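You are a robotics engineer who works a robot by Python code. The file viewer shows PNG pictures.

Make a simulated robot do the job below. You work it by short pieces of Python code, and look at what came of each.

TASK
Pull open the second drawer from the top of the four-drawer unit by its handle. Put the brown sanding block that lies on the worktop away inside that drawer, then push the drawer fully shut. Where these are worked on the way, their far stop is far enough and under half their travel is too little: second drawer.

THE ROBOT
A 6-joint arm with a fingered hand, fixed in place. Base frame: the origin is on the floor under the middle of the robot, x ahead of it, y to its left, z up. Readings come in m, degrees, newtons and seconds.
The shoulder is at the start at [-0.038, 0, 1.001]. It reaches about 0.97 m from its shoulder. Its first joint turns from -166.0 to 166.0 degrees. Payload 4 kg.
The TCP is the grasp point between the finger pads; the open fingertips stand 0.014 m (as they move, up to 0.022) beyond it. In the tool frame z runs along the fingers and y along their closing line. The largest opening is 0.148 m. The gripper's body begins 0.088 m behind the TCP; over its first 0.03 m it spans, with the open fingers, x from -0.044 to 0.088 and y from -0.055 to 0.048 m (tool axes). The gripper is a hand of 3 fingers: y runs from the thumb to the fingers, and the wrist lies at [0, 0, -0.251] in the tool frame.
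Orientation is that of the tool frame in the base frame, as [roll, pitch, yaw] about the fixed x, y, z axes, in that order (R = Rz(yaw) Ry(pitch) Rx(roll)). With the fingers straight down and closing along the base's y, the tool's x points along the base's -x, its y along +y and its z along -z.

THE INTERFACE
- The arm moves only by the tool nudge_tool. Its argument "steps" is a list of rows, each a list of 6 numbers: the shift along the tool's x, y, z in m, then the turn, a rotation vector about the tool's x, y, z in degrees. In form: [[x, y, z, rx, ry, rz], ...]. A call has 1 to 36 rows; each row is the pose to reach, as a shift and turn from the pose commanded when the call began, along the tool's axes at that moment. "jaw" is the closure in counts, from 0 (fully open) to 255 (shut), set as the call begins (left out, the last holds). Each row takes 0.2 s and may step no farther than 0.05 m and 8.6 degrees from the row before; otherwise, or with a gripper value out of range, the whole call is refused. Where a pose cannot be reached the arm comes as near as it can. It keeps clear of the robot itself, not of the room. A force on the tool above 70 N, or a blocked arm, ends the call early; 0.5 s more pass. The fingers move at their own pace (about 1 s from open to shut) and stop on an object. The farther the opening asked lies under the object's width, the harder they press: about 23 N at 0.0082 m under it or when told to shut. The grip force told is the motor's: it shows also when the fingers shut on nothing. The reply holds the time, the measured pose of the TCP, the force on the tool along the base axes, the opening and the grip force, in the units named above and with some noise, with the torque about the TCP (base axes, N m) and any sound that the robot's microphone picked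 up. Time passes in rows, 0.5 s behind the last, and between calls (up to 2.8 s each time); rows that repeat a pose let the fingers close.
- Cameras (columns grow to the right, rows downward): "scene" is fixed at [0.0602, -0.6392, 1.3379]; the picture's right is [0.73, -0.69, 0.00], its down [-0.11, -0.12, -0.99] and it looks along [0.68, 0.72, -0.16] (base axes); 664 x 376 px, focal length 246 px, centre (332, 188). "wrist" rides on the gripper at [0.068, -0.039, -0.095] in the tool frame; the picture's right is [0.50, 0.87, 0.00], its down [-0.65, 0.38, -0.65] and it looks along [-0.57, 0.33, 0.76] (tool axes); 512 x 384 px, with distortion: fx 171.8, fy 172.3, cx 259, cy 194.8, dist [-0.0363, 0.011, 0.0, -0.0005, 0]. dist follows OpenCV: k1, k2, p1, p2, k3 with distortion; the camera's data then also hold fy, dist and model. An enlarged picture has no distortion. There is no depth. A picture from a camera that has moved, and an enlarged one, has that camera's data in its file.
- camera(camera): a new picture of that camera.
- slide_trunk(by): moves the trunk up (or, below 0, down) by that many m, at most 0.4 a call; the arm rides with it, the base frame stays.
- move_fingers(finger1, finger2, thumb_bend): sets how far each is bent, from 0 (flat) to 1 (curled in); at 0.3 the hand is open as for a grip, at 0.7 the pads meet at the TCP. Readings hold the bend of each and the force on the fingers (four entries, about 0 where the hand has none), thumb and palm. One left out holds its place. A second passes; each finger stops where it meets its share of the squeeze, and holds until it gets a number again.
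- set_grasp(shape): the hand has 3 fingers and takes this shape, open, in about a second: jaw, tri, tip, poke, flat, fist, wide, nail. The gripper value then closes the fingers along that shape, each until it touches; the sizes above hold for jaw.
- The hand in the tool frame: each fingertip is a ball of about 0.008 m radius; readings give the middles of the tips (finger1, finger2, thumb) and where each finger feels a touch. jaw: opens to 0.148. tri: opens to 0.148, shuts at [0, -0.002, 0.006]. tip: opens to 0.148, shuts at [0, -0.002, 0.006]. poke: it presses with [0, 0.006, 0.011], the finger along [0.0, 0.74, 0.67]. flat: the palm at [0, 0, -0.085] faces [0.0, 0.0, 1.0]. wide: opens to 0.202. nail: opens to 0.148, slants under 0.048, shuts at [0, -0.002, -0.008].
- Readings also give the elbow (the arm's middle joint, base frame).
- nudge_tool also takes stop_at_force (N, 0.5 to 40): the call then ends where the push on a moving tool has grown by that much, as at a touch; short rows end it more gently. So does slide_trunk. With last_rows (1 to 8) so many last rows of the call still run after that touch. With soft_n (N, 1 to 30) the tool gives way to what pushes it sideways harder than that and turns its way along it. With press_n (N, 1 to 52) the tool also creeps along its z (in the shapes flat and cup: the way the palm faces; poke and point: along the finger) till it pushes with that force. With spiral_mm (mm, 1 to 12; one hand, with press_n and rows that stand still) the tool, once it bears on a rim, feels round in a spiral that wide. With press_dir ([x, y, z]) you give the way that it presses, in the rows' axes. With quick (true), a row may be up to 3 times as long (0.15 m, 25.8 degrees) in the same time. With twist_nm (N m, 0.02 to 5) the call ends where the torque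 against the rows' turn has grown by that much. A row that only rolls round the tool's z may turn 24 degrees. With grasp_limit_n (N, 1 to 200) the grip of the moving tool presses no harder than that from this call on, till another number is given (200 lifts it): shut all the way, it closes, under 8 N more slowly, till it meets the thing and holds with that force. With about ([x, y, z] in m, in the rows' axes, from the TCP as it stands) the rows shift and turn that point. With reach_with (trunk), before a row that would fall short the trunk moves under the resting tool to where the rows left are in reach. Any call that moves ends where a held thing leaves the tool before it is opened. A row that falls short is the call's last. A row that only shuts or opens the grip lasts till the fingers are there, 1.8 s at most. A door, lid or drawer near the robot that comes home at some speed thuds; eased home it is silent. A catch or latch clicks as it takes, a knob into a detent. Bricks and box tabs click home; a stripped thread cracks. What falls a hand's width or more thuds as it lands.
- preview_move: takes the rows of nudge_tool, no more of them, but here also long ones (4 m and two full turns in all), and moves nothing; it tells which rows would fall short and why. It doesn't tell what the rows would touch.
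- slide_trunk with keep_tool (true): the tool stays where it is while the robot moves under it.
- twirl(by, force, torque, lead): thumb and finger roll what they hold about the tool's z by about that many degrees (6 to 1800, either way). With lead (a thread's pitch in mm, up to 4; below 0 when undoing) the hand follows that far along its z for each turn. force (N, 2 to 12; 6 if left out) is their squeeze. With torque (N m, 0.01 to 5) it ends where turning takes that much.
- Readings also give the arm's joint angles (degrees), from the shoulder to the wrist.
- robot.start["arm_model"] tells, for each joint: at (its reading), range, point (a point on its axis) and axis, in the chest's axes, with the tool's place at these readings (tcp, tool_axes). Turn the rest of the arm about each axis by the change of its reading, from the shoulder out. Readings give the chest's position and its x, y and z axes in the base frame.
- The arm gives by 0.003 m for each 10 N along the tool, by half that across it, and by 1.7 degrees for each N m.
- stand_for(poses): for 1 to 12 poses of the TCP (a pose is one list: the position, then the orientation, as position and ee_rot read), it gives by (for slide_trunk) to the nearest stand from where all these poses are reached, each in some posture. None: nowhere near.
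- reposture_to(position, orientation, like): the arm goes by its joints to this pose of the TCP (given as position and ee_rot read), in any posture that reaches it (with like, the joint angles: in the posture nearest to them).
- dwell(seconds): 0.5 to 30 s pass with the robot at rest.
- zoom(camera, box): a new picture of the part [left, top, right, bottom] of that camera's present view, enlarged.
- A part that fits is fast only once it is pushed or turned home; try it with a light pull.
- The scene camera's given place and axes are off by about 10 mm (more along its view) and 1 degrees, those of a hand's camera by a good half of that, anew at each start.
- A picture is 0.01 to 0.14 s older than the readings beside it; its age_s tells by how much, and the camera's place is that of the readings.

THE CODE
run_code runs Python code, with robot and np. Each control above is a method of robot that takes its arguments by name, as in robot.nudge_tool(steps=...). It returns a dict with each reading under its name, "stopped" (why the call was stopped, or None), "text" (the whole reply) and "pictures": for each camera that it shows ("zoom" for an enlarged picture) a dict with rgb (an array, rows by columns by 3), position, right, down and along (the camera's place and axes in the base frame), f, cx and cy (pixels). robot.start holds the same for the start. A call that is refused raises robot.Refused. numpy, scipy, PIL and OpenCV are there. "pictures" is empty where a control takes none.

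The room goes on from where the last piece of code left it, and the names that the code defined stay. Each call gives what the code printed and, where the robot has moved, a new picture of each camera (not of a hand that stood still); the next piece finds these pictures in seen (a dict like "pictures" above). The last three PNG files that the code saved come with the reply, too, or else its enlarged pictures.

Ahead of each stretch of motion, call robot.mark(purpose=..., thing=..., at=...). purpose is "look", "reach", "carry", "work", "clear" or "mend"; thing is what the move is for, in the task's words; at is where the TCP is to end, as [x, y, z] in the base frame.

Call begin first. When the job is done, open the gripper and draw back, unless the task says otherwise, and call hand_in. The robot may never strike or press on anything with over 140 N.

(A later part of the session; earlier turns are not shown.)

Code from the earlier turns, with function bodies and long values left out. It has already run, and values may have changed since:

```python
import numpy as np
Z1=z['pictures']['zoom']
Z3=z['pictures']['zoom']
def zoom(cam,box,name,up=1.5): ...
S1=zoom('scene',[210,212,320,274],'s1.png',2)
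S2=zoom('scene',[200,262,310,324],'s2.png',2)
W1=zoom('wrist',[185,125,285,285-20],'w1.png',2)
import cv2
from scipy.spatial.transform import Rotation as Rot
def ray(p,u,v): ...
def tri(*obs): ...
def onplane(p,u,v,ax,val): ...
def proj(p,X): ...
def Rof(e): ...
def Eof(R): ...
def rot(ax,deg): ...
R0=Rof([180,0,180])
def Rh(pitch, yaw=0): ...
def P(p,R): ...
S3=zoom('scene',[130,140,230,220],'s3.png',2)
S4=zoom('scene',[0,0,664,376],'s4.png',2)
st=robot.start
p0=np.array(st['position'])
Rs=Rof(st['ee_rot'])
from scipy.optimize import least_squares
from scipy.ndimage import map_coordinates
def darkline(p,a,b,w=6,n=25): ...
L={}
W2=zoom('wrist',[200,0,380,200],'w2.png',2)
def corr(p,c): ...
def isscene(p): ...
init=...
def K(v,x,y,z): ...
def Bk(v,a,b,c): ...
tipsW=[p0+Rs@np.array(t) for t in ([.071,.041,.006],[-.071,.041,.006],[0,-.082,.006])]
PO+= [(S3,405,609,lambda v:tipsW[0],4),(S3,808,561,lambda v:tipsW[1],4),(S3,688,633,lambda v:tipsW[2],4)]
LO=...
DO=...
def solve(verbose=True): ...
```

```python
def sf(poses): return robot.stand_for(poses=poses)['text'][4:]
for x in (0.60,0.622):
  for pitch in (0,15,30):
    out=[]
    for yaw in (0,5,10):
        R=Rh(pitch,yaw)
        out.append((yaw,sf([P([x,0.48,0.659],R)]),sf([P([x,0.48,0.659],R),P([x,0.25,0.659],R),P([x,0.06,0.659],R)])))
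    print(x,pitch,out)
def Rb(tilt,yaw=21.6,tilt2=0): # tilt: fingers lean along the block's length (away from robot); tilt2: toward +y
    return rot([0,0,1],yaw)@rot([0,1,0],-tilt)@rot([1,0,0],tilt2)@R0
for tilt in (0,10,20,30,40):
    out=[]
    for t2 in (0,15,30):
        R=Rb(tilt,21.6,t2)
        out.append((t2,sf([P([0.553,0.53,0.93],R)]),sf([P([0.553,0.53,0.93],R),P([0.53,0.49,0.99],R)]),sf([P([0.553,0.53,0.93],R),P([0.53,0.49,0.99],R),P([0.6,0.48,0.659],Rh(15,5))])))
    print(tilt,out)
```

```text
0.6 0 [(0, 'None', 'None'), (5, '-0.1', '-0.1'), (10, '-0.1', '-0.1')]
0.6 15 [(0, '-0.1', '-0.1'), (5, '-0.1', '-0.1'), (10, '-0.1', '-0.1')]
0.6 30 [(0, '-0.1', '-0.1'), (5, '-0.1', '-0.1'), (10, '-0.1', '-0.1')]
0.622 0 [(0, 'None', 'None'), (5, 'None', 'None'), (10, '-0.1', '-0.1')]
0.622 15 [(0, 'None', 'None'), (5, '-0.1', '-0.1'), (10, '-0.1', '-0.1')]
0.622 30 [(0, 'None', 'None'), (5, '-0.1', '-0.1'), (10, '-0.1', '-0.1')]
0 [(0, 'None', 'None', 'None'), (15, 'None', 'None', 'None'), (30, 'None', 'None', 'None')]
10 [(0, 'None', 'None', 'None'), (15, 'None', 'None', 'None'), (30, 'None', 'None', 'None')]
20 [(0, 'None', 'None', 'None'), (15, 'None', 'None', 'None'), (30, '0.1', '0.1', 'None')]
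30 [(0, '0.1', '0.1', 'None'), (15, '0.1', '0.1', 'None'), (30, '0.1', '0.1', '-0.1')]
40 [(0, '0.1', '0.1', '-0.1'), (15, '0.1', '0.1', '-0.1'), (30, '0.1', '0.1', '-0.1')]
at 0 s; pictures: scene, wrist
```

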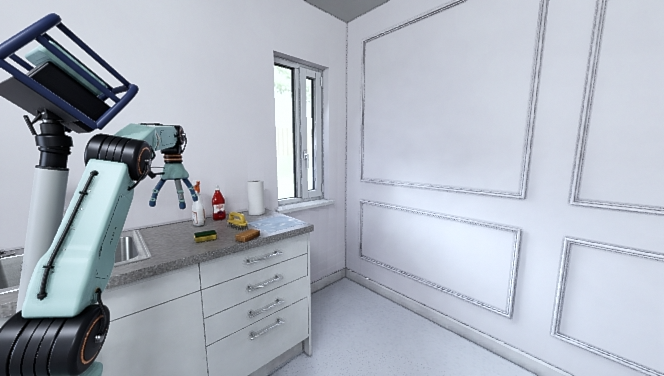

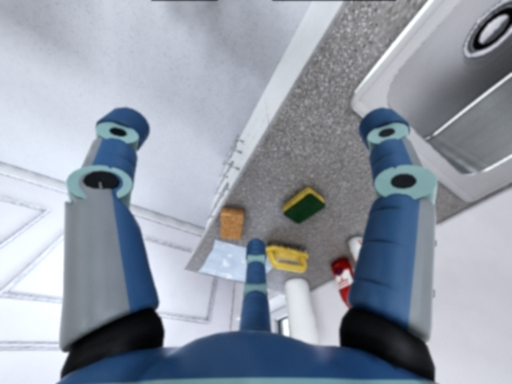

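```python
from scipy.spatial.transform import Slerp, RotationSpline
from scipy.interpolate import CubicSpline, PchipInterpolator
last=dict(robot.start)
def show(r):
    global last
    last=r
    print(r['text'])
def cur(): return np.array(last['position']),Rof(last['ee_rot'])
def rows_of(poses,base=None):
    p,R=base or cur()
    return [[float(a) for a in np.r_[R.T@(q-p),np.degrees(Rot.from_matrix(R.T@Q).as_rotvec())]] for q,Q in poses]
def path(way,step=0.04,ang=7.0,ease=0.25,base=None,nmin=3):
    p,R=base or cur()
    W=[(p,R)]+[(np.array(q,float),Q) for q,Q in way]
    d=[max(np.linalg.norm(b[0]-a[0])/step,np.degrees(Rot.from_matrix(a[1].T@b[1]).magnitude())/ang,1e-3) for a,b in zip(W,W[1:])]
    t=np.r_[0,np.cumsum(d)]
    Pp=np.array([w[0] for w in W]);RV=np.array([Rot.from_matrix(R.T@w[1]).as_rotvec() for w in W])
    fp=PchipInterpolator(t,Pp);fr=PchipInterpolator(t,RV)
    tt=np.linspace(0,t[-1],600);pp=fp(tt);rr=Rot.from_rotvec(fr(tt))
    ds=np.maximum(np.linalg.norm(np.diff(pp,axis=0),axis=1)/step,np.degrees((rr[:-1].inv()*rr[1:]).magnitude())/ang)
    s=np.r_[0,np.cumsum(ds)]
    n=max(nmin,int(np.ceil(s[-1]/(1-ease*0.6))))
    u=(np.arange(n)+.5)/n
    vel=np.minimum(1,0.4+0.6*np.minimum(u,1-u)/max(ease,1e-6))
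    ss=np.cumsum(vel)/vel.sum()*s[-1]
    ti=np.interp(ss,s,tt)
    return [(fp(x),R@Rot.from_rotvec(fr(x)).as_matrix()) for x in ti]
AM=robot.start['arm_model']
def fk(q,chest=None):
    cp,ca=chest or (np.array(last['chest position']),np.array(last['chest axes']).T)
    T=np.eye(4);pts=[]
    for i in range(7):
        pt=np.array(AM['point'][i]);pts.append(cp+ca@(T[:3,:3]@pt+T[:3,3]))
        if i==2: continue
        Ri=rot(AM['axis'][i],q[i]-AM['at'][i]);Ti=np.eye(4);Ti[:3,:3]=Ri;Ti[:3,3]=pt-Ri@pt;T=T@Ti
    return cp+ca@(T[:3,:3]@AM['tcp']+T[:3,3]),ca@T[:3,:3]@np.array(AM['tool_axes']).T,pts
def ik(p,R,q0,chest=None):
    idx=[0,1,3,4,5,6]
    def f(x):
        q=np.zeros(7);q[idx]=x;a,B,_=fk(q,chest)
        return np.r_[(a-p)*100,Rot.from_matrix(R.T@B).as_rotvec()*20]
    s=least_squares(f,np.array(q0)[idx]);q=np.zeros(7);q[idx]=s.x
    return q,np.linalg.norm(s.fun)
def check(poses,chest=None,q=None,every=1):
    q=np.array(last['joint angles']) if q is None else q
    for i,(p,R) in enumerate(poses):
        q,e=ik(p,R,q,chest)
        if i%every==0 or i==len(poses)-1:
            pts=fk(q,chest)[2];print(i,np.round(p,3),np.round(q[[0,1,3,4,5,6]]),round(e,2),'elbow',np.round(pts[3],2),'wrist',np.round(pts[5],2))
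    return q
print(fk(last['joint angles'])[:2])
robot.mark(purpose='reach',thing='handle of the second drawer',at=[0.605,0.479,0.661])
show(robot.slide_trunk(by=-0.14))
RH=Rh(10,2)
pl=path([([0.40,0.36,0.90],Rh(55,2)),([0.58,0.36,0.70],Rh(16,2)),([0.602,0.405,0.674],RH)])
q=check(pl)
print(robot.preview_move(steps=rows_of(pl))['text'])
check([(np.array([0.605,y,0.661]),RH) for y in (0.45,0.48,0.4,0.3,0.2,0.1,0.03)],q=q)
```

```text
(array([0.2512, 0.4304, 1.1538]), array([[-1.    ,  0.0001,  0.0005],
       [ 0.0001,  1.    , -0.0001],
       [-0.0005, -0.0001, -1.    ]]))
time: 2.3
position: [0.2722, 0.4317, 1.0068]
ee_rot: [180.0, -1.5, 180.0]
ft_force: [-0.2, -0.4, -1.6]
torque: [-0.01, 0.0, 0.01]
opening: 0.1479
grasp_force: 0.1
shape: jaw
bend: [0.3, 0.3, 0.3]
finger forces: [0.1, 0.0, 0.0, 0.0, 0.0, 0.0]
fingertips: [[0.0709, 0.0404, 0.0054], [-0.0713, 0.041, 0.0064], [0.0001, -0.082, 0.0054]]
joint angles: [-66.7, 16.0, 0.0, 62.1, -11.7, 96.7, -25.1]
elbow: [0.1238, 0.1237, 1.1832]
trunk travel left (down, up): [-0.01, 0.307]
chest position: [-0.0424, -0.0, 0.8654]
chest axes: [[0.97, 0.0, -0.2433], [0.0, 1.0, 0.0], [0.2433, 0.0, 0.97]]
the hand was carried 0.021 m aside
0 [0.283 0.423 0.999] [-64.  13.  67. -10.  91. -27.] 0.0 elbow [0.12 0.11 1.19] wrist [0.29 0.41 1.25]
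1 [0.297 0.411 0.988] [-61.   9.  74.  -8.  84. -30.] 0.0 elbow [0.12 0.08 1.2 ] wrist [0.3  0.38 1.24]
2 [0.316 0.397 0.974] [-56.   5.  81.  -4.  76. -35.] 0.0 elbow [0.12 0.06 1.21] wrist [0.32 0.34 1.22]
3 [0.338 0.381 0.955] [-49.   2.  88.   2.  66. -42.] 0.0 elbow [0.11 0.04 1.21] wrist [0.34 0.3  1.19]
4 [0.363 0.368 0.934] [-42.   0.  94.  12.  58. -53.] 0.0 elbow [0.11 0.03 1.21] wrist [0.36 0.26 1.16]
5 [0.39  0.361 0.909] [-35.   1.  98.  23.  52. -67.] 0.0 elbow [0.11 0.03 1.21] wrist [0.39 0.23 1.12]
6 [0.418 0.36  0.883] [-29.   5. 101.  37.  48. -82.] 0.0 elbow [0.13 0.03 1.2 ] wrist [0.41 0.2  1.08]
7 [0.445 0.36  0.855] [-25.   9. 101.  50.  47. -97.] 0.0 elbow [0.16 0.04 1.19] wrist [0.44 0.18 1.03]
8 [0.471 0.36  0.826] [ -21.   15.  100.   61.   48. -110.] 0.0 elbow [0.19 0.05 1.17] wrist [0.46 0.17 0.99]
9 [0.497 0.36  0.797] [ -18.   21.   98.   70.   51. -120.] 0.0 elbow [0.23 0.05 1.14] wrist [0.49 0.15 0.94]
10 [0.522 0.36  0.768] [ -16.   28.   94.   77.   56. -128.] 0.0 elbow [0.26 0.06 1.11] wrist [0.51 0.14 0.89]
11 [0.547 0.36  0.738] [ -14.   36.   89.   82.   60. -134.] 0.0 elbow [0.29 0.06 1.07] wrist [0.54 0.13 0.84]
12 [0.571 0.36  0.711] [ -12.   44.   82.   86.   65. -137.] 0.0 elbow [0.32 0.06 1.03] wrist [0.56 0.12 0.79]
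13 [0.588 0.368 0.69 ] [ -12.   50.   76.   89.   69. -138.] 0.0 elbow [0.33 0.06 0.99] wrist [0.58 0.12 0.75]
14 [0.596 0.389 0.681] [ -13.   54.   71.   91.   69. -138.] 0.0 elbow [0.34 0.07 0.96] wrist [0.59 0.14 0.73]
15 [0.602 0.405 0.674] [ -14.   57.   67.   93.   69. -137.] 0.0 elbow [0.34 0.08 0.95] wrist [0.59 0.16 0.72]
would fall short: row 1, 2, 3, 4, 5, 6, 7, 8, 9, 10, 11, 12, 13, 14, 15, 16 (row 1: the arm would meet the robot's body; short by 0.015 m and 3.0 degrees; another posture of the arm reaches the last pose; with reach_with the robot looks for a place from which the rows are in reach)
fingertips at the last pose, as now bent (base frame): [[0.532, 0.42, 0.713], [0.674, 0.415, 0.714], [0.603, 0.396, 0.593]]
0 [0.605 0.45  0.661] [ -18.   61.   60.   94.   66. -135.] 0.0 elbow [0.34 0.11 0.92] wrist [0.6 0.2 0.7]
1 [0.605 0.48  0.661] [ -20.   63.   56.   94.   64. -133.] 0.0 elbow [0.34 0.12 0.91] wrist [0.6  0.23 0.7 ]
2 [0.605 0.4   0.661] [ -14.   59.   65.   92.   70. -137.] 0.0 elbow [0.35 0.08 0.93] wrist [0.6  0.15 0.7 ]
3 [0.605 0.3   0.661] [  -5.   56.   71.   88.   77. -140.] 0.0 elbow [0.35 0.03 0.95] wrist [0.6  0.05 0.7 ]
4 [0.605 0.2   0.661] [   4.   56.   71.   83.   84. -141.] 0.0 elbow [ 0.35 -0.02  0.95] wrist [ 0.6  -0.05  0.7 ]
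5 [0.605 0.1   0.661] [  13.   58.   66.   77.   92. -140.] 0.0 elbow [ 0.35 -0.08  0.94] wrist [ 0.6  -0.15  0.7 ]
6 [0.605 0.03  0.661] [  19.   62.   59.   75.   98. -137.] 0.0 elbow [ 0.34 -0.11  0.92] wrist [ 0.6  -0.22  0.7 ]
at 2 s; pictures: scene, wrist
```

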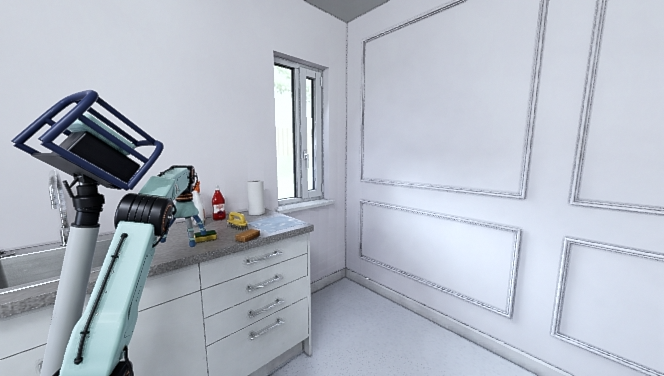

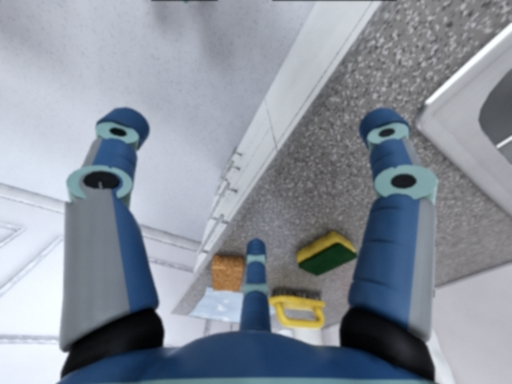

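```python
W3=zoom('wrist',[170,140,290,320],'w3.png',2)
q0=np.array(last['joint angles'])
for t in np.linspace(0,1,9):
    qq=q0+(q-q0)*t; a,B,pts=fk(qq); print(np.round(a,3),np.round(B[:,2],2),np.round(qq))
cands={
'a':[([0.44,0.385,0.93],Rh(65,10)),([0.585,0.365,0.73],Rh(25,5)),([0.602,0.405,0.674],RH)],
'b':[([0.46,0.385,0.95],Rh(70,5)),([0.59,0.365,0.73],Rh(25,3)),([0.602,0.405,0.674],RH)],
}
for k,w in cands.items():
    pl=path(w);check(pl,every=2)
    print(k,robot.preview_move(steps=rows_of(pl))['text'])
```

```text
w3.png {'position': array([0.2062, 0.3939, 1.102 ]), 'right': array([-0.4988,  0.8666,  0.0131]), 'down': array([0.6719, 0.3771, 0.6374]), 'along': array([ 0.5475,  0.3267, -0.7704]), 'f': 721.4, 'cx': 636.9, 'cy': 232.5, 'age_s': 0.023} (768, 1024, 3)
[0.272 0.432 1.006] [-0.02 -0.   -1.  ] [-67.  16.   0.  62. -12.  97. -25.]
[0.273 0.456 0.952] [-0.24  0.06 -0.97] [-60.  21.   0.  63.   1.  93. -39.]
[0.282 0.477 0.905] [-0.42  0.16 -0.89] [-54.  26.   0.  63.  14.  90. -53.]
[0.302 0.496 0.865] [-0.56  0.3  -0.78] [-47.  31.   0.  64.  27.  86. -67.]
[0.337 0.508 0.83 ] [-0.61  0.47 -0.63] [-40.  36.   0.  65.  40.  83. -81.]
[0.387 0.51  0.797] [-0.57  0.66 -0.49] [-34.  42.   0.  65.  54.  80. -95.]
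[0.452 0.497 0.762] [-0.44  0.82 -0.35] [ -27.   47.    0.   66.   67.   76. -109.]
[0.526 0.464 0.722] [-0.23  0.94 -0.24] [ -21.   52.    0.   66.   80.   73. -123.]
[0.602 0.405 0.674] [ 0.03  0.98 -0.17] [ -14.   57.    0.   67.   93.   69. -137.]
0 [0.29  0.426 1.003] [-64.  15.  64. -11.  94. -26.] 0.0 elbow [0.13 0.12 1.19] wrist [0.29 0.42 1.25]
2 [0.34  0.411 0.986] [-56.  12.  70.  -7.  84. -29.] 0.0 elbow [0.13 0.09 1.19] wrist [0.34 0.37 1.23]
4 [0.405 0.392 0.953] [-45.  10.  77.   1.  68. -38.] 0.0 elbow [0.14 0.07 1.19] wrist [0.39 0.31 1.19]
6 [0.467 0.38  0.906] [-34.  11.  84.  19.  54. -57.] 0.0 elbow [0.16 0.06 1.18] wrist [0.45 0.25 1.12]
8 [0.518 0.372 0.847] [-25.  18.  87.  42.  47. -84.] 0.0 elbow [0.2  0.06 1.16] wrist [0.49 0.21 1.03]
10 [0.56  0.367 0.781] [ -18.   29.   86.   67.   50. -112.] 0.0 elbow [0.26 0.06 1.11] wrist [0.54 0.16 0.93]
12 [0.589 0.367 0.72 ] [ -13.   42.   80.   83.   60. -131.] 0.0 elbow [0.31 0.06 1.04] wrist [0.57 0.14 0.82]
14 [0.6   0.394 0.685] [ -14.   53.   71.   91.   67. -136.] 0.0 elbow [0.34 0.08 0.97] wrist [0.59 0.15 0.74]
15 [0.602 0.405 0.674] [ -14.   57.   67.   93.   69. -137.] 0.0 elbow [0.34 0.08 0.95] wrist [0.59 0.16 0.72]
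a would fall short: row 1, 2, 3, 4, 5, 6, 7, 8, 9, 10, 11, 12, 13, 14, 15, 16 (row 1: the arm would meet the robot's body; short by 0.014 m and 2.0 degrees; another posture of the arm reaches the last pose; with reach_with the robot looks for a place from which the rows are in reach)
fingertips at the last pose, as now bent (base frame): [[0.532, 0.42, 0.713], [0.674, 0.415, 0.714], [0.603, 0.396, 0.593]]
0 [0.29  0.427 1.006] [-64.  16.  62. -11.  96. -27.] 0.0 elbow [0.13 0.13 1.18] wrist [0.3  0.42 1.26]
2 [0.34  0.414 0.998] [-57.  15.  62.  -9.  91. -32.] 0.0 elbow [0.14 0.12 1.18] wrist [0.34 0.39 1.25]
4 [0.408 0.396 0.977] [-47.  15.  64.  -3.  82. -40.] 0.0 elbow [0.16 0.1  1.18] wrist [0.4  0.34 1.22]
6 [0.474 0.382 0.939] [-36.  16.  68.  10.  70. -53.] 0.0 elbow [0.18 0.08 1.17] wrist [0.47 0.29 1.17]
8 [0.522 0.374 0.88 ] [-27.  20.  76.  29.  57. -73.] 0.0 elbow [0.21 0.07 1.15] wrist [0.51 0.23 1.08]
10 [0.559 0.368 0.812] [-20.  27.  80.  53.  52. -99.] 0.0 elbow [0.25 0.07 1.12] wrist [0.55 0.18 0.98]
12 [0.585 0.365 0.745] [ -14.   38.   79.   74.   57. -122.] 0.0 elbow [0.3  0.06 1.06] wrist [0.57 0.15 0.86]
14 [0.598 0.379 0.7  ] [ -13.   49.   74.   86.   65. -133.] 0.0 elbow [0.33 0.07 1.  ] wrist [0.59 0.14 0.77]
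16 [0.602 0.405 0.674] [ -14.   57.   67.   93.   69. -137.] 0.0 elbow [0.34 0.08 0.95] wrist [0.59 0.16 0.72]
b every row is in reach
fingertips at the last pose, as now bent (base frame): [[0.532, 0.42, 0.713], [0.674, 0.415, 0.714], [0.603, 0.396, 0.593]]
at 2 s; pictures: scene, wrist, w3.png
```

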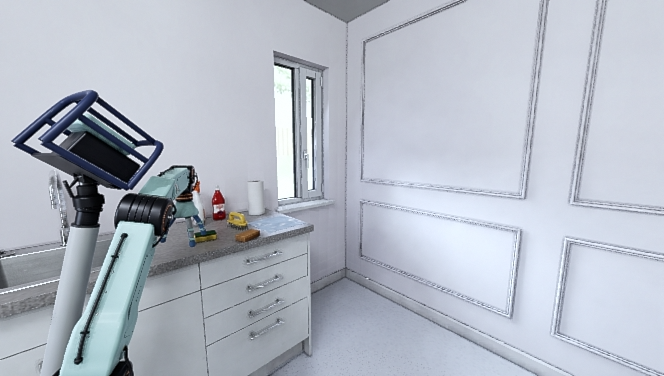

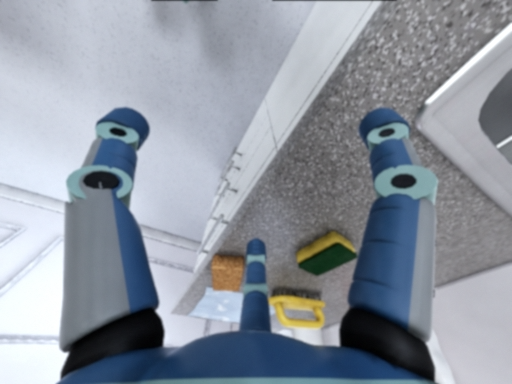

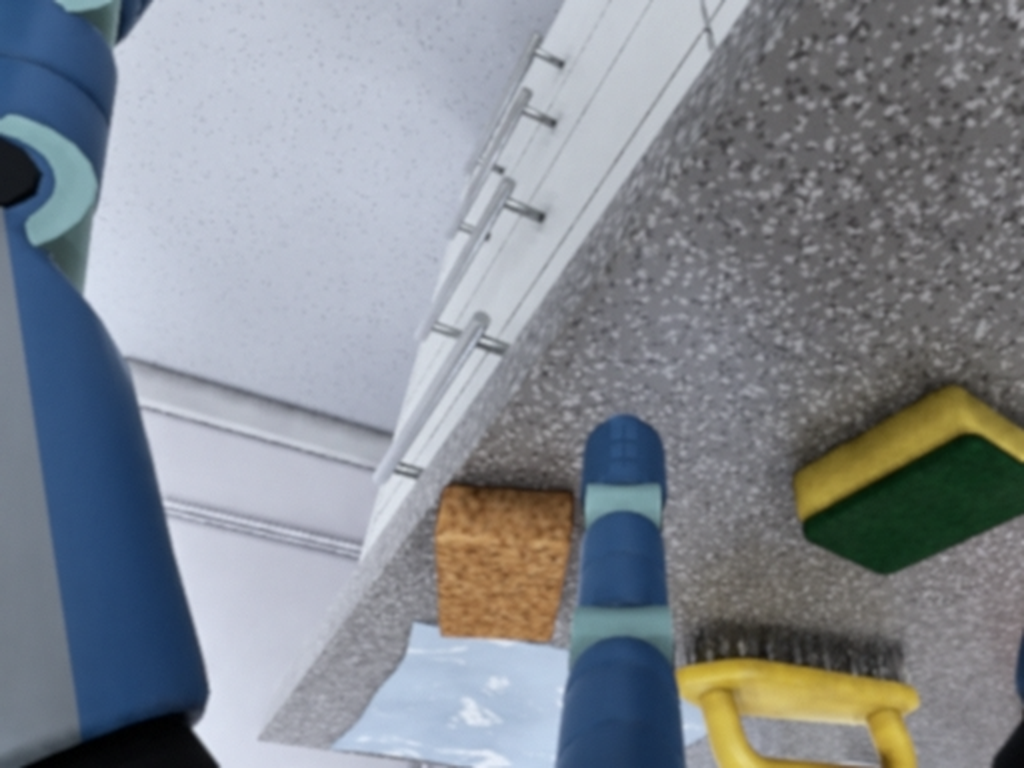

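```python
PO+=[(W3,444,485,lambda v:Bk(v,-1,-1,0),4),(W3,573,492,lambda v:Bk(v,-1,1,0),4),(W3,440,637,lambda v:Bk(v,1,-1,1),3),(W3,552,642,lambda v:Bk(v,1,1,1),3),
(W3,413,623,lambda v:np.array([v['cx'],v['cy'],v['top']+.001]),3),(W3,259,740,lambda v:K(v,v['tx'],v['ty'],v['top']),3),
(W3,482,317,lambda v:K(v,v['hx0'],v['hy'],v['hz1']),3),(W3,508,182,lambda v:K(v,v['hx0'],v['hy'],v['hz2']),3),(W3,526,91,lambda v:K(v,v['hx0'],v['hy'],v['hz3']),3),
(W3,541,217,lambda v:K(v,v['px0'],v['fy'],v['hz2']),3),(W3,554,123,lambda v:K(v,v['px0'],v['fy'],v['hz3']),3)]
cs,cw,V=solve()
pl=path([([0.465,0.388,0.955],Rh(72,5)),([0.59,0.365,0.735],Rh(26,3)),([0.602,0.41,0.672],RH)])
rows=rows_of(pl)
t=robot.preview_move(steps=rows)['text'];print(t)
if t.startswith('every'):
    robot.mark(purpose='reach',thing='handle of the second drawer',at=[0.602,0.41,0.672])
    show(robot.nudge_tool(steps=rows,jaw=150))
```

```text
scene [ 0.0008 -0.0021 -0.0062  0.7623 -0.2726  0.0504] wrist [0.0017 0.0019 0.0001 0.178  0.1658 0.2674]
{'psi': (-0.1529, 0.3201), 'hx0': (0.5292, 0.0031), 'hx1': (0.7276, 0.0045), 'hy': (0.4771, 0.0054), 'hz1': (0.7954, 0.0034), 'hz2': (0.6518, 0.0043), 'hz3': (0.5084, 0.0052), 'fy': (0.5133, 0.0056), 'xl': (0.3237, 0.0024), 'xr': (0.9256, 0.0061), 'g12': (0.7249, 0.0037), 'g23': (0.5824, 0.0047), 'g34': (0.4394, 0.0058), 'top': (0.9103, 0.0024), 'px0': (0.5478, 0.0033), 'px1': (0.7071, 0.0047), 'bx': (0.5625, 0.003), 'by': (0.5238, 0.005), 'bpsi': (21.4956, 0.6413), 'bl': (0.1075, 0.0016), 'bw': (0.0612, 0.0011), 'bh': (0.0273, 0.0009), 'cx': (0.6768, 0.004), 'cy': (0.5119, 0.0055), 'tx': (0.9473, 0.0063), 'ty': (0.4755, 0.0057)}
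[ 0.1 -0.3 -0.5  1.  -0.3  0.1  0.4  0.5  0.   0.4  0.3  0.5  0.1  0.3
 -0.2 -0.6  0.3 -0.1 -0.2  0.  -0.3 -0.4 -0.   0.6  0.7 -0.5  0.5  0.5
 -0.  -0.2  0.   0.1  0.2 -0.8  0.  -1.1 -0.3 -0.5 -0.1 -0.2  0.   0.8
  0.2  0.4  0.7 -0.2  0.6 -0.7 -0.   0.5  0.3 -0.1 -0.4 -0.2 -0.5 -0.5
  0.3  0.4  0.4 -0.5 -0.3 -0.3 -0.4  0.   0.  -0.   0.   0.1 -0.3 -0.1
  0.1  0.  -0.1 -0.3  1.1  0.  -0.9  0.1 -0.3 -0.3  0.3 -0.  -0.2  0.2
  0.1  0.3  0.2  0.1  0.1  0.  -0.5  0.5 -0.6  0.8  0.1  0.1  0.4  0.2
  0.   0.1 -0.   0.2  0.5 -0.6 -0.3  0.4  0.1 -0.1  0.1 -0.1  0.5  0.2
  0.1 -1.  -0.  -0.1  1.6 -1. ]
every row is in reach
fingertips at the last pose, as now bent (base frame): [[0.533, 0.425, 0.711], [0.674, 0.42, 0.712], [0.603, 0.401, 0.591]]
time: 6.1
position: [0.6031, 0.4084, 0.6732]
ee_rot: [100.1, 0.0, 178.0]
ft_force: [0.5, -0.5, -0.3]
torque: [0.0, -0.02, 0.02]
opening: 0.0602
grasp_force: 0.1
shape: jaw
bend: [0.54, 0.54, 0.54]
finger forces: [0.0, 0.1, 0.1, 0.0, 0.1, 0.1]
fingertips: [[0.0333, 0.0187, 0.0058], [-0.0327, 0.0193, 0.0055], [-0.0007, -0.0384, 0.006]]
joint angles: [-14.5, 57.1, 0.0, 66.5, 92.6, 69.1, -136.9]
elbow: [0.3413, 0.0841, 0.9467]
joints allow a turn about the tool's z of: [310.0, -30.0]
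trunk travel left (down, up): [-0.01, 0.307]
chest position: [-0.0425, -0.0001, 0.8654]
chest axes: [[0.97, 0.0, -0.2432], [0.0, 1.0, 0.0001], [0.2432, -0.0001, 0.97]]
at 6 s; pictures: scene, wrist
```

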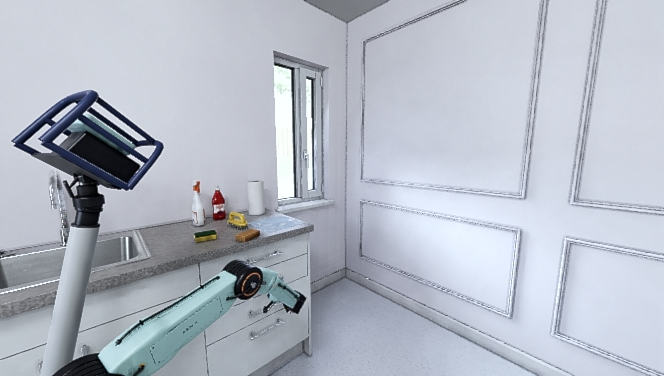

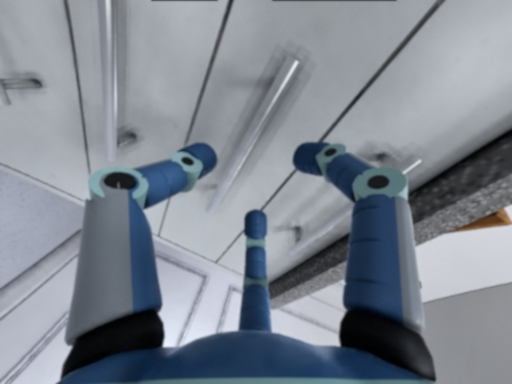

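```python
W4=zoom('wrist',[170,30,350,230],'w4.png',2)
W5=zoom('wrist',[0,0,260,200],'w5.png',2)
W6=zoom('wrist',[240,110,512,320],'w6.png',2)
for nm,Wz in (('W4',W4),('W5',W5),('W6',W6)):
    c=corr(Wz,cw)
    print(nm,{k:np.round(proj(c,K(V,*a))) for k,a in dict(h2n=(V['hx0'],V['hy'],V['hz2']),h2f=(V['hx1'],V['hy'],V['hz2']),p2n=(V['px0'],V['fy'],V['hz2']),p2f=(V['px1'],V['fy'],V['hz2']),h3f=(V['hx1'],V['hy'],V['hz3']),p3f=(V['px1'],V['fy'],V['hz3']),h1n=(V['hx0'],V['hy'],V['hz1']),p1n=(V['px0'],V['fy'],V['hz1']),p1f=(V['px1'],V['fy'],V['hz1']),c12=(V['xr'],V['fy'],V['g12']),c23=(V['xr'],V['fy'],V['g23'])).items()})
```

```text
w4.png {'position': array([0.5317, 0.3112, 0.6526]), 'right': array([-0.4953,  0.1695,  0.8521]), 'down': array([ 0.6347, -0.5992,  0.488 ]), 'along': array([0.5933, 0.7825, 0.1892]), 'f': 644.4, 'cx': 507.9, 'cy': 635.1, 'age_s': 0.044} (768, 1024, 3)
w5.png {'position': array([0.5317, 0.3112, 0.6526]), 'right': array([-0.4953,  0.1695,  0.8521]), 'down': array([ 0.6347, -0.5992,  0.488 ]), 'along': array([0.5933, 0.7825, 0.1892]), 'f': 642.4, 'cx': 997.7, 'cy': 748.3, 'age_s': 0.044} (768, 1024, 3)
w6.png {'position': array([0.5317, 0.3112, 0.6526]), 'right': array([-0.4953,  0.1695,  0.8521]), 'down': array([ 0.6347, -0.5992,  0.488 ]), 'along': array([0.5933, 0.7825, 0.1892]), 'f': 614.2, 'cx': 81.5, 'cy': 309.5, 'age_s': 0.044} (768, 1024, 3)
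W4 {'h2n': array([639., 118.]), 'h2f': array([319., 698.]), 'p2n': array([595., 202.]), 'p2f': array([370., 608.]), 'h3f': array([-67., 500.]), 'p3f': array([ 18., 414.]), 'h1n': array([1123.,  496.]), 'p1n': array([988., 492.]), 'p1f': array([657., 766.]), 'c12': array([346., 897.]), 'c23': array([126., 798.])}
W5 {'h2n': array([1128.,  233.]), 'h2f': array([809., 811.]), 'p2n': array([1085.,  317.]), 'p2f': array([860., 722.]), 'h3f': array([425., 614.]), 'p3f': array([509., 528.]), 'h1n': array([1610.,  610.]), 'p1n': array([1476.,  606.]), 'p1f': array([1146.,  879.]), 'c12': array([ 836., 1010.]), 'c23': array([617., 911.])}
W6 {'h2n': array([ 206., -183.]), 'h2f': array([-99., 369.]), 'p2n': array([ 165., -103.]), 'p2f': array([-50., 284.]), 'h3f': array([-466.,  181.]), 'p3f': array([-386.,   99.]), 'h1n': array([667., 177.]), 'p1n': array([539., 174.]), 'p1f': array([223., 434.]), 'c12': array([-73., 560.]), 'c23': array([-282.,  465.])}
at 6 s; pictures: w4.png, w5.png, w6.png
```

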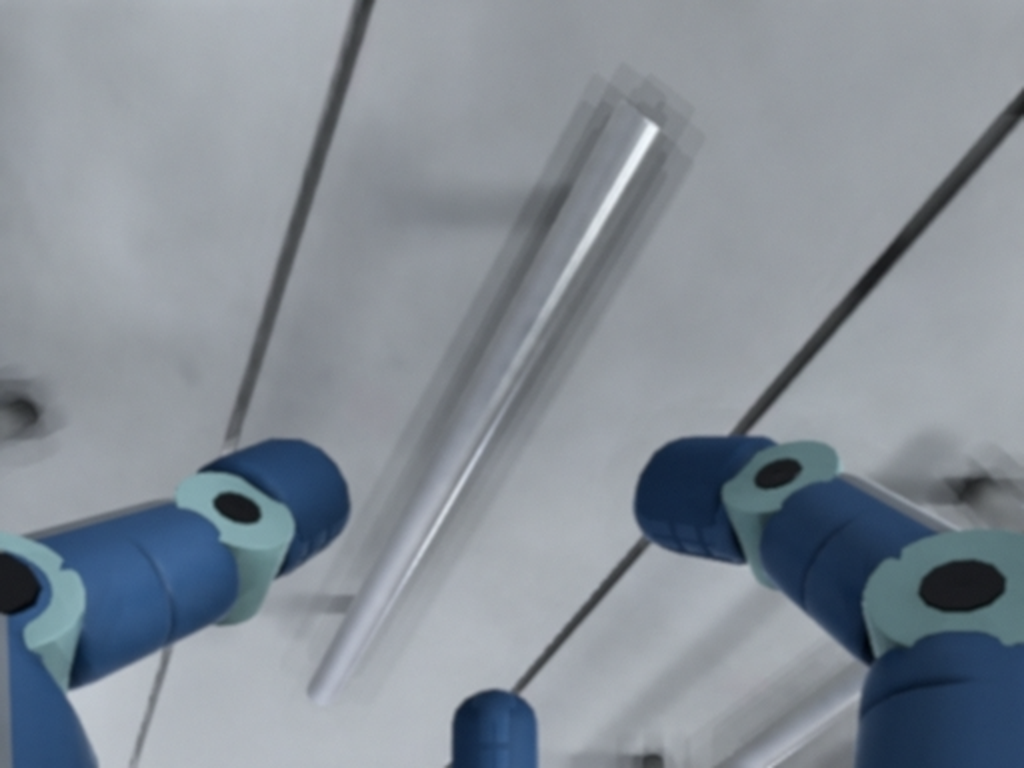

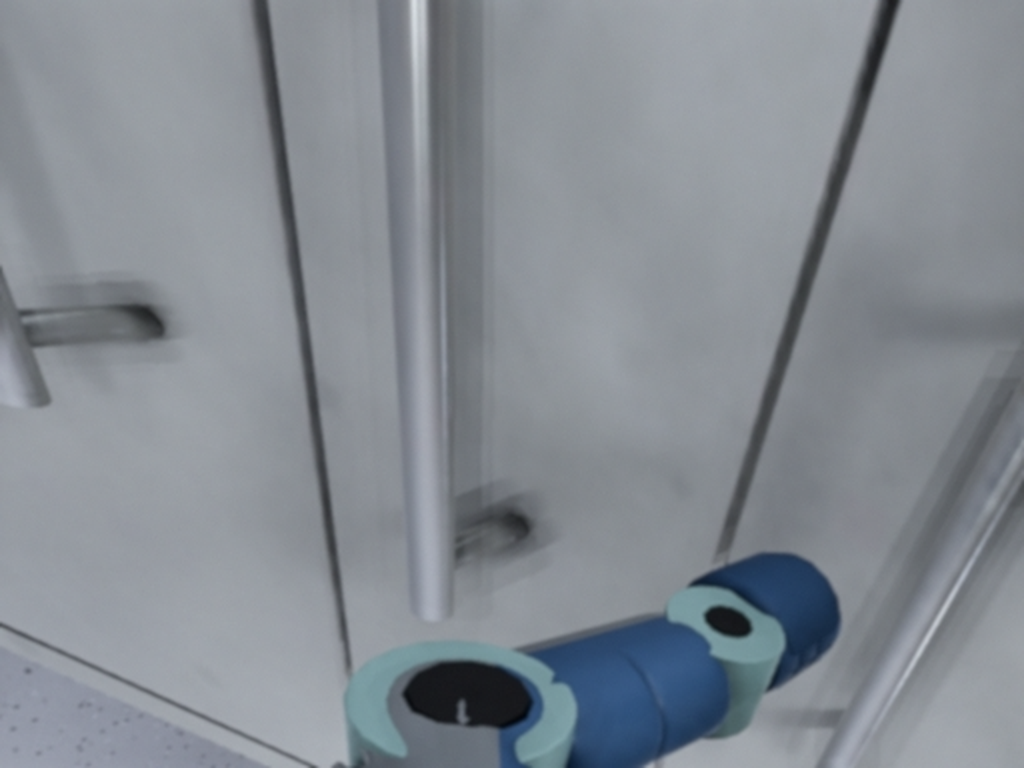

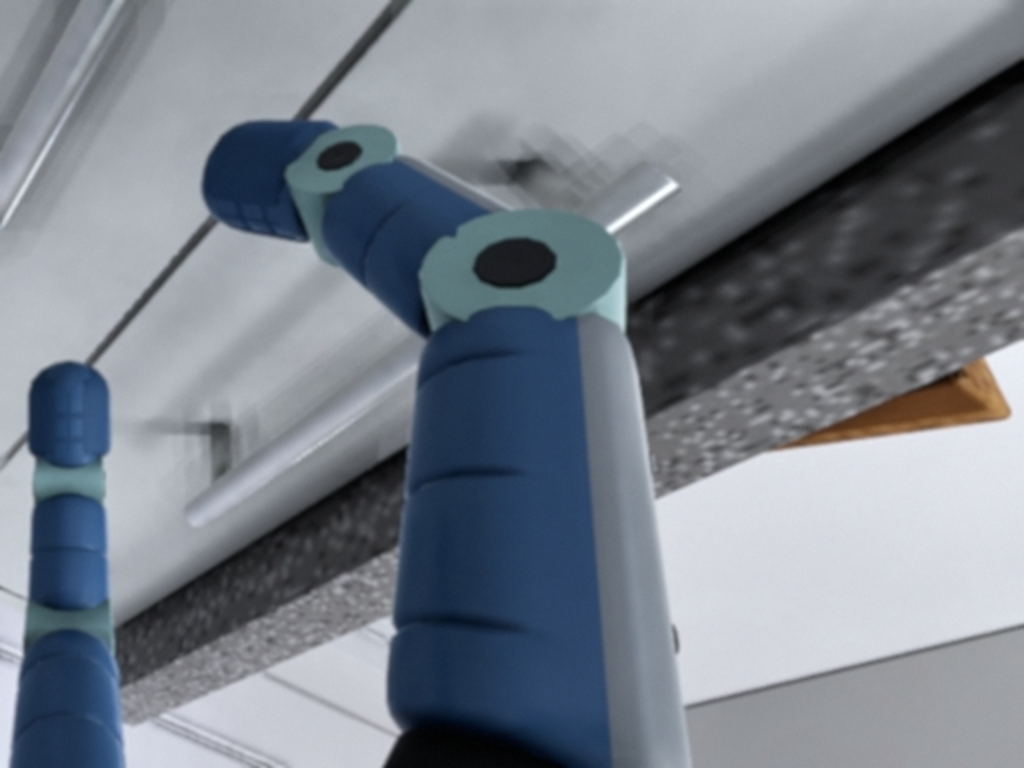

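```python
H=lambda a,b,c:(lambda v:K(v,v[a],v[b],v[c]))
PO+=[(W4,639,115,H('hx0','hy','hz2'),3),(W4,319,697,H('hx1','hy','hz2'),3),(W5,431,614,H('hx1','hy','hz3'),3),(W5,515,527,H('px1','fy','hz3'),4),
(W6,662,175,H('hx0','hy','hz1'),3),(W6,196,516,H('hx1','hy','hz1'),3),(W6,528,170,H('px0','fy','hz1'),6),(W6,220,430,H('px1','fy','hz1'),4),
(W6,1011,414,lambda v:Bk(v,-1,-1,1),4)]
for Wz,a,b,g in ((W4,(362,5),(235,425),'g23'),(W4,(1018,100),(520,688),'g12'),(W5,(261,5),(345,650),'g34')):
    l,e=darkline(Wz,a,b,w=10);print(l,e)
    LO.append((Wz,l,(lambda g:lambda v:(K(v,.5,v['fy'],v[g]),K(v,.9,v['fy'],v[g])))(g),2))
cs,cw,V=solve()
print(K(V,0.605,V['hy'],V['hz2']),K(V,0.605,V['fy'],V['hz2']))
c=corr(W4,cw);p,R=cur()
for t in last['fingertips']: print(proj(c,p+R@np.array(t)))
```

```text
[array([363.9817,   5.6056]), array([235.7597, 425.2321])] 0.4232062986001667
[array([1025.0999,  106.187 ]), array([518.9157, 687.0551])] 0.2123278231689826
[array([263.2584,   4.712 ]), array([345.5551, 649.9292])] 0.29483354703967624
scene [-0.0003 -0.0013 -0.0046  0.82   -0.2745  0.0429] wrist [ 0.0015  0.0028 -0.      0.185   0.3172  0.1779]
{'psi': (-0.1247, 0.163), 'hx0': (0.5293, 0.0015), 'hx1': (0.7285, 0.002), 'hy': (0.4785, 0.0011), 'hz1': (0.7959, 0.001), 'hz2': (0.652, 0.0011), 'hz3': (0.5095, 0.0014), 'fy': (0.5157, 0.0013), 'xl': (0.3245, 0.0019), 'xr': (0.9265, 0.0029), 'g12': (0.725, 0.001), 'g23': (0.5821, 0.0013), 'g34': (0.44, 0.0016), 'top': (0.9107, 0.0008), 'px0': (0.5485, 0.0018), 'px1': (0.7082, 0.0022), 'bx': (0.5626, 0.0015), 'by': (0.5252, 0.001), 'bpsi': (21.4783, 0.5394), 'bl': (0.1079, 0.0014), 'bw': (0.0609, 0.001), 'bh': (0.0272, 0.0009), 'cx': (0.6771, 0.0023), 'cy': (0.5136, 0.0018), 'tx': (0.9479, 0.0035), 'ty': (0.4778, 0.0025)}
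[-0.  -0.2 -0.4  1.  -0.3  0.1  0.4  0.7 -0.   0.4  0.6  0.4 -0.2  0.3
 -0.1 -0.7  0.2 -0.1 -0.2 -0.1 -0.5 -0.4 -0.   0.6  0.6 -0.5  0.5  0.4
  0.1 -0.2 -0.2  0.1  0.2 -0.9 -0.  -1.1 -0.3 -0.6 -0.1 -0.1 -0.   0.8
  0.1  0.4  1.1 -0.3  0.3 -0.7 -0.1  0.8  0.2 -0.2 -0.  -0.  -0.7 -0.5
  0.1  0.3  0.2 -0.4  0.  -0.5 -0.6  0.2 -0.  -0.1  0.2  0.4 -0.4 -0.6
  0.1  0.4  0.1 -0.4  1.   0.1 -0.8  0.3 -0.3 -0.3  0.6 -0.2 -0.1  0.1
  0.2  0.2  0.1  0.   0.2  0.  -0.5  0.6 -0.5  0.7  0.1  0.   0.2  0.2
  0.3  0.3  0.1  0.6  0.1  0.4 -0.1 -1.  -0.3 -0.7  0.1 -0.1  0.1 -0.3
 -0.7  0.2  0.8  0.2  0.2  0.1 -0.3  0.8  0.7 -0.7 -0.7 -0.2  0.5  0.1
  0.  -0.1  0.3  0.3  0.  -0.8  0.1  0.8 -0.8  1.4 -0.9  0.9 -0.1  0.2
  2.1 -0.5]
[0.605  0.4786 0.652 ] [0.605  0.5158 0.652 ]
[673.0706 500.224 ]
[493.7732 720.1759]
[298.9626 504.5193]
at 6 s; pictures: none, as the robot has not moved
```

```python
bar=np.array([0.606,0.4786,0.652])
G=bar-RH@np.array([0,-0.003,-0.011]);print(G)
pl=path([(G-0.035*RH[:,2],RH),(G,RH)],step=0.022,ease=0.4)
robot.mark(purpose='reach',thing='handle of the second drawer',at=list(map(float,G)))
show(robot.nudge_tool(steps=rows_of(pl)))
if not last['stopped'] and np.linalg.norm(last['ft_force'])<6:
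    show(robot.nudge_tool(steps=[[0]*6],jaw=255))
```

```text
[0.6064 0.4899 0.653 ]
time: 7.8
position: [0.6075, 0.4921, 0.6536]
ee_rot: [99.9, 0.3, 178.0]
ft_force: [0.3, 0.3, -0.7]
torque: [-0.01, 0.04, 0.0]
opening: 0.0602
grasp_force: 0.0
shape: jaw
bend: [0.54, 0.54, 0.54]
finger forces: [0.0, 0.1, 0.0, 0.0, 0.0, 0.0]
fingertips: [[0.0333, 0.0187, 0.0058], [-0.0327, 0.0193, 0.0055], [-0.0007, -0.0384, 0.006]]
joint angles: [-21.2, 65.3, 0.0, 53.0, 94.1, 63.3, -131.8]
elbow: [0.3385, 0.13, 0.8947]
joints allow a turn about the tool's z of: [300.0, -40.0]
trunk travel left (down, up): [-0.01, 0.307]
chest position: [-0.0425, -0.0, 0.8653]
chest axes: [[0.97, 0.0, -0.2432], [0.0, 1.0, 0.0], [0.2432, 0.0, 0.97]]
time: 10.5
position: [0.608, 0.4923, 0.6528]
ee_rot: [99.9, 0.3, 178.0]
ft_force: [0.9, 1.1, -0.4]
mean force: [0.06, 0.09, 0.13]
torque: [0.02, -0.03, -0.01]
opening: 0.0002
grasp_force: 23.4
shape: jaw
bend: [0.7, 0.71, 0.7]
finger forces: [0.3, 0.4, 0.0, 0.1, 0.0, 0.1]
fingertips: [[0.005, 0.0029, 0.0056], [-0.0051, 0.0042, 0.0066], [-0.0002, -0.0064, 0.006]]
touch: [-, [-0.0193, 0.004, -0.01], -]
joint angles: [-21.2, 65.4, 0.0, 53.0, 94.2, 63.2, -131.9]
elbow: [0.3385, 0.13, 0.8947]
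joints allow a turn about the tool's z of: [300.0, -40.0]
trunk travel left (down, up): [-0.01, 0.307]
chest position: [-0.0424, 0.0001, 0.8653]
chest axes: [[0.9699, 0.0, -0.2433], [0.0, 1.0, -0.0001], [0.2433, 0.0001, 0.9699]]
at 10 s; pictures: scene, wrist
```

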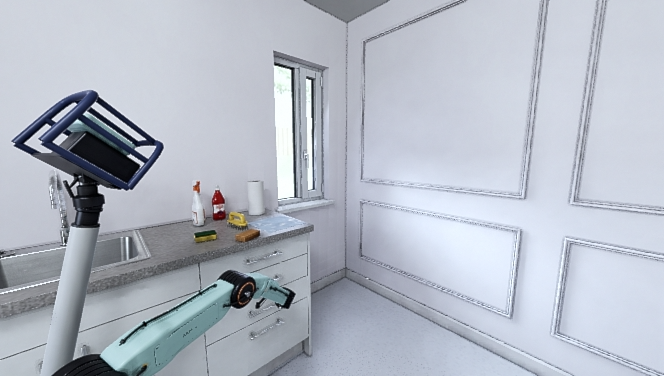

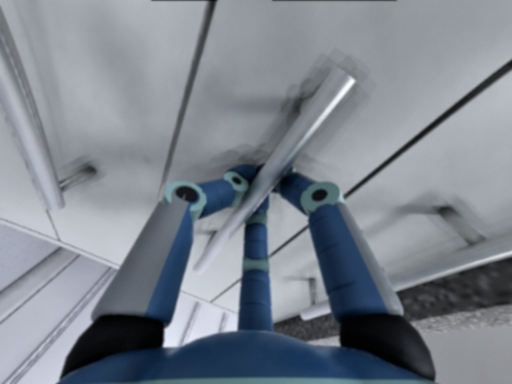

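```python
c=corr(Z1,cs)
for uv in ((30,198),(270,157),(370,145)): print(onplane(c,*uv,2,V['top']))
for nm,uv in dict(sponge1=(105,272),sponge2=(188,258),brush1=(230,213),brush2=(303,223),roll=(338,170),red=(197,188),spray=(122,210)).items(): print(nm,onplane(c,*uv,2,V['top']))
p,R=cur()
pl=[(p+[0,-d,0],R) for d in np.arange(0.03,0.52,0.03)]
print(robot.preview_move(steps=rows_of(pl))['text'])
W7=zoom('wrist',[170,110,350,280],'w7.png',2)
```

```text
[0.3484 1.0981 0.9107]
[0.7508 1.1052 0.9107]
[0.9423 1.0658 0.9107]
sponge1 [0.3455 0.6407 0.9107]
sponge2 [0.441  0.6218 0.9107]
brush1 [0.5575 0.7882 0.9107]
brush2 [0.6186 0.6619 0.9107]
roll [0.8012 0.9206 0.9107]
red [0.5699 0.9721 0.9107]
spray [0.4395 0.9209 0.9107]
every row is in reach
fingertips at the last pose, as now bent (base frame): [[0.601, -0.012, 0.654], [0.611, -0.013, 0.655], [0.606, -0.014, 0.645]]
w7.png {'position': array([0.5355, 0.3955, 0.6297]), 'right': array([-0.4995,  0.1643,  0.8506]), 'down': array([ 0.6321, -0.6023,  0.4876]), 'along': array([0.5924, 0.7812, 0.1971]), 'f': 765.2, 'cx': 507.3, 'cy': 383.3, 'age_s': 0.025} (768, 1024, 3)
at 10 s; pictures: scene, wrist, w7.png
```

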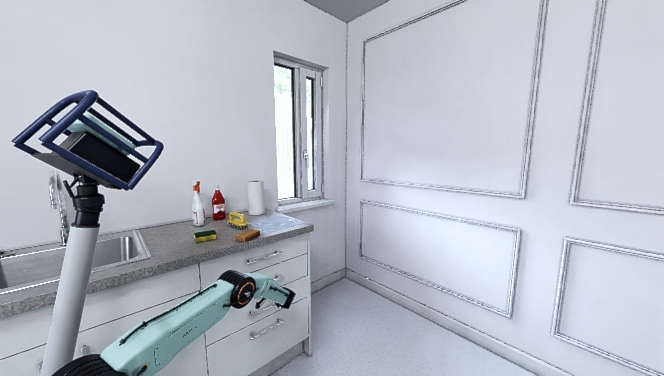

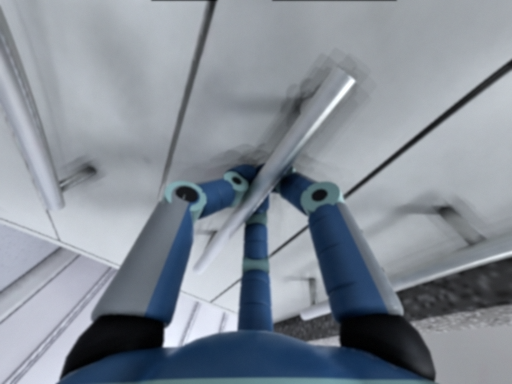

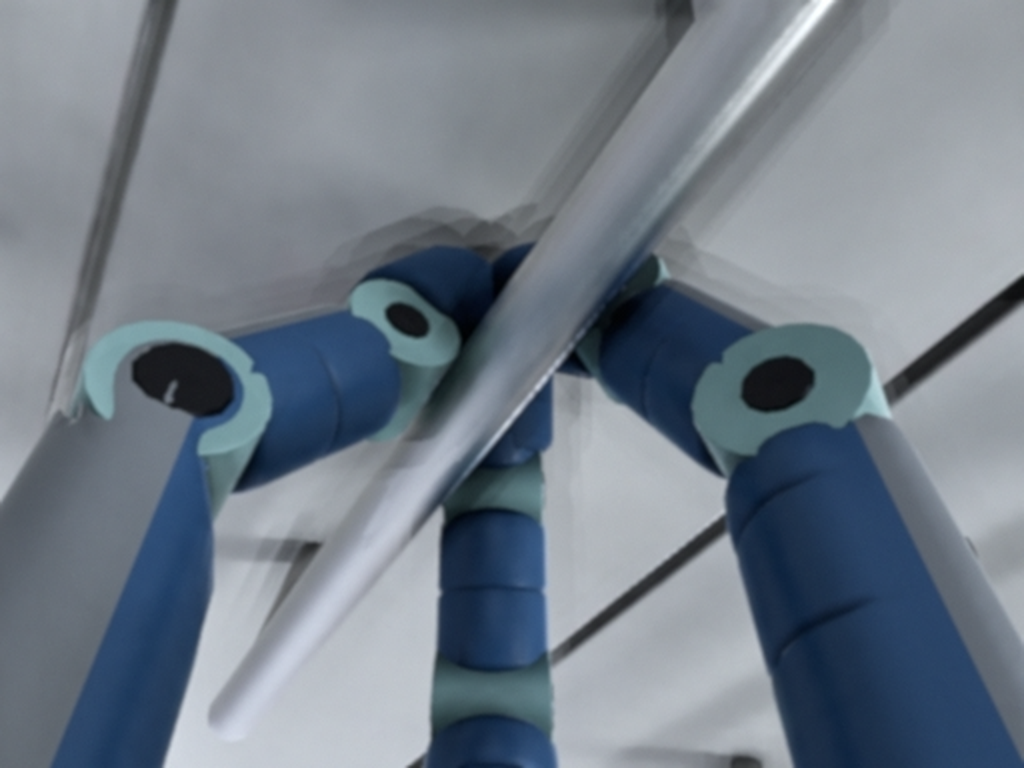

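```python
p,R=cur();Gp=p.copy()
d=np.cumsum([.003,.005,.008,.012,.016,.02,.022,.022,.022,.022,.02,.018,.014,.01,.006])
pl=[(p+[0,-x,0],R) for x in d]
robot.mark(purpose='work',thing='second drawer',at=list(map(float,pl[-1][0])))
show(robot.nudge_tool(steps=rows_of(pl),soft_n=10))
```

```text
time: 13.9
position: [0.6063, 0.2742, 0.652]
ee_rot: [99.9, 0.3, 178.0]
ft_force: [-1.7, 4.0, 0.2]
torque: [0.02, 0.0, 0.0]
opening: 0.0002
grasp_force: 23.6
shape: jaw
bend: [0.71, 0.71, 0.7]
finger forces: [0.9, 0.1, 0.0, 0.0, 0.0, 0.0]
fingertips: [[0.005, 0.0029, 0.0056], [-0.0051, 0.0042, 0.0066], [-0.0002, -0.0064, 0.006]]
touch: [[0.0198, 0.0039, -0.0084], -, -]
joint angles: [-2.4, 57.2, 0.0, 70.4, 86.9, 79.2, -141.4]
elbow: [0.3557, 0.0151, 0.9423]
joints allow a turn about the tool's z of: [310.0, -30.0]
trunk travel left (down, up): [-0.01, 0.307]
chest position: [-0.0425, 0.0001, 0.8653]
chest axes: [[0.97, 0.0, -0.2432], [0.0, 1.0, -0.0001], [0.2432, 0.0001, 0.97]]
at 14 s; pictures: scene, wrist
```

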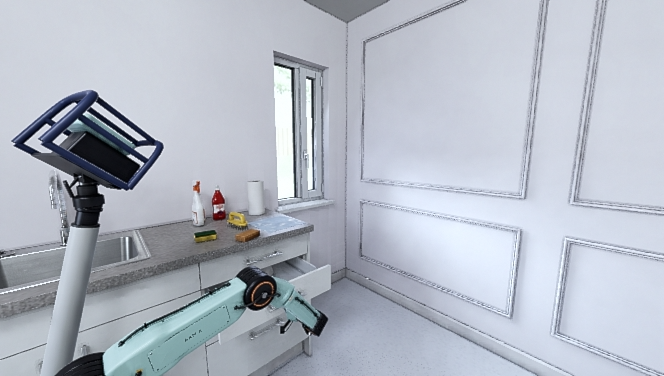

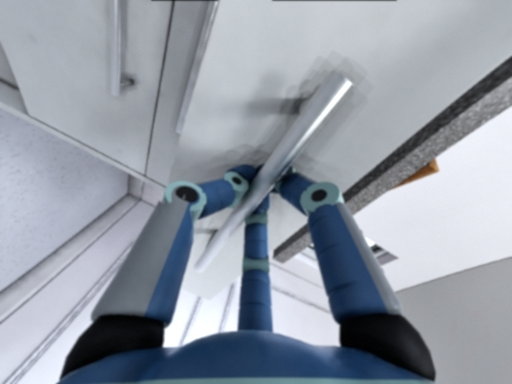

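```python
p,R=cur()
pl=[(p+[0,-x,0],R) for x in np.arange(0.01,0.281,0.01)]
robot.mark(purpose='work',thing='second drawer',at=[0.606,0.09,0.652])
show(robot.nudge_tool(steps=rows_of(pl),soft_n=10,stop_at_force=9))
```

```text
time: 25.2
position: [0.6059, 0.0138, 0.6523]
ee_rot: [99.8, 0.2, 178.2]
ft_force: [-1.0, 3.0, 0.5]
torque: [-0.01, 0.03, -0.01]
opening: 0.0002
grasp_force: 23.4
shape: jaw
bend: [0.71, 0.71, 0.7]
finger forces: [1.1, 0.2, 0.1, 0.0, 0.1, 0.0]
fingertips: [[0.005, 0.0029, 0.0056], [-0.0051, 0.0042, 0.0066], [0.0005, -0.0051, 0.006]]
touch: [[0.0207, 0.0036, -0.009], -, -]
joint angles: [20.1, 64.5, 0.0, 54.9, 74.1, 99.2, -136.4]
elbow: [0.3378, -0.122, 0.9011]
joints allow a turn about the tool's z of: [300.0, -30.0]
trunk travel left (down, up): [-0.011, 0.306]
chest position: [-0.0425, 0.0002, 0.8653]
chest axes: [[0.97, -0.0001, -0.2432], [0.0, 1.0, -0.0003], [0.2432, 0.0003, 0.97]]
stopped in row 28: the force on the tool changed by as much as was asked; the commanded pose now lies on the row's line, as far along as the tool got
at 25 s; pictures: scene, wrist
```

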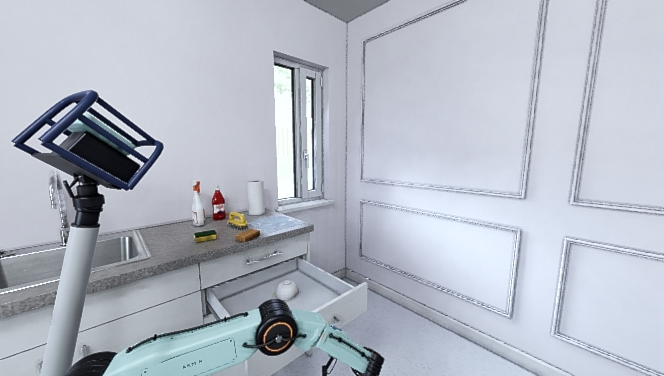

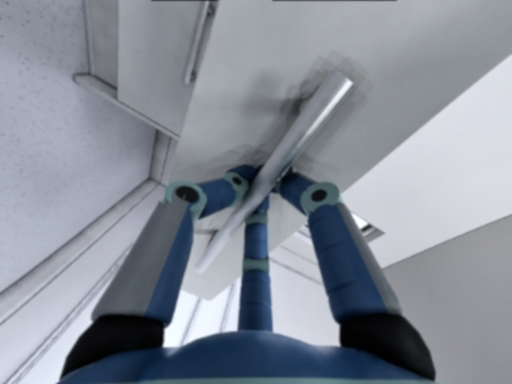

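```python
S6=zoom('scene',[195,245,385,352],'s6.png',2)
S7=zoom('scene',[235,262,345,324],'s7.png',2)
```

```text
s6.png {'position': array([ 0.0602, -0.6392,  1.3379]), 'right': array([ 0.7283, -0.6853,  0.    ]), 'down': array([-0.1084, -0.1151, -0.9874]), 'along': array([ 0.6767,  0.7191, -0.1581]), 'f': 1715.6, 'cx': 958.1, 'cy': -395.9, 'age_s': 0.044} (752, 1328, 3)
s7.png {'position': array([ 0.0602, -0.6392,  1.3379]), 'right': array([ 0.7283, -0.6853,  0.    ]), 'down': array([-0.1084, -0.1151, -0.9874]), 'along': array([ 0.6767,  0.7191, -0.1581]), 'f': 2963.4, 'cx': 1171.5, 'cy': -891.1, 'age_s': 0.044} (752, 1328, 3)
at 25 s; pictures: s6.png, s7.png
```

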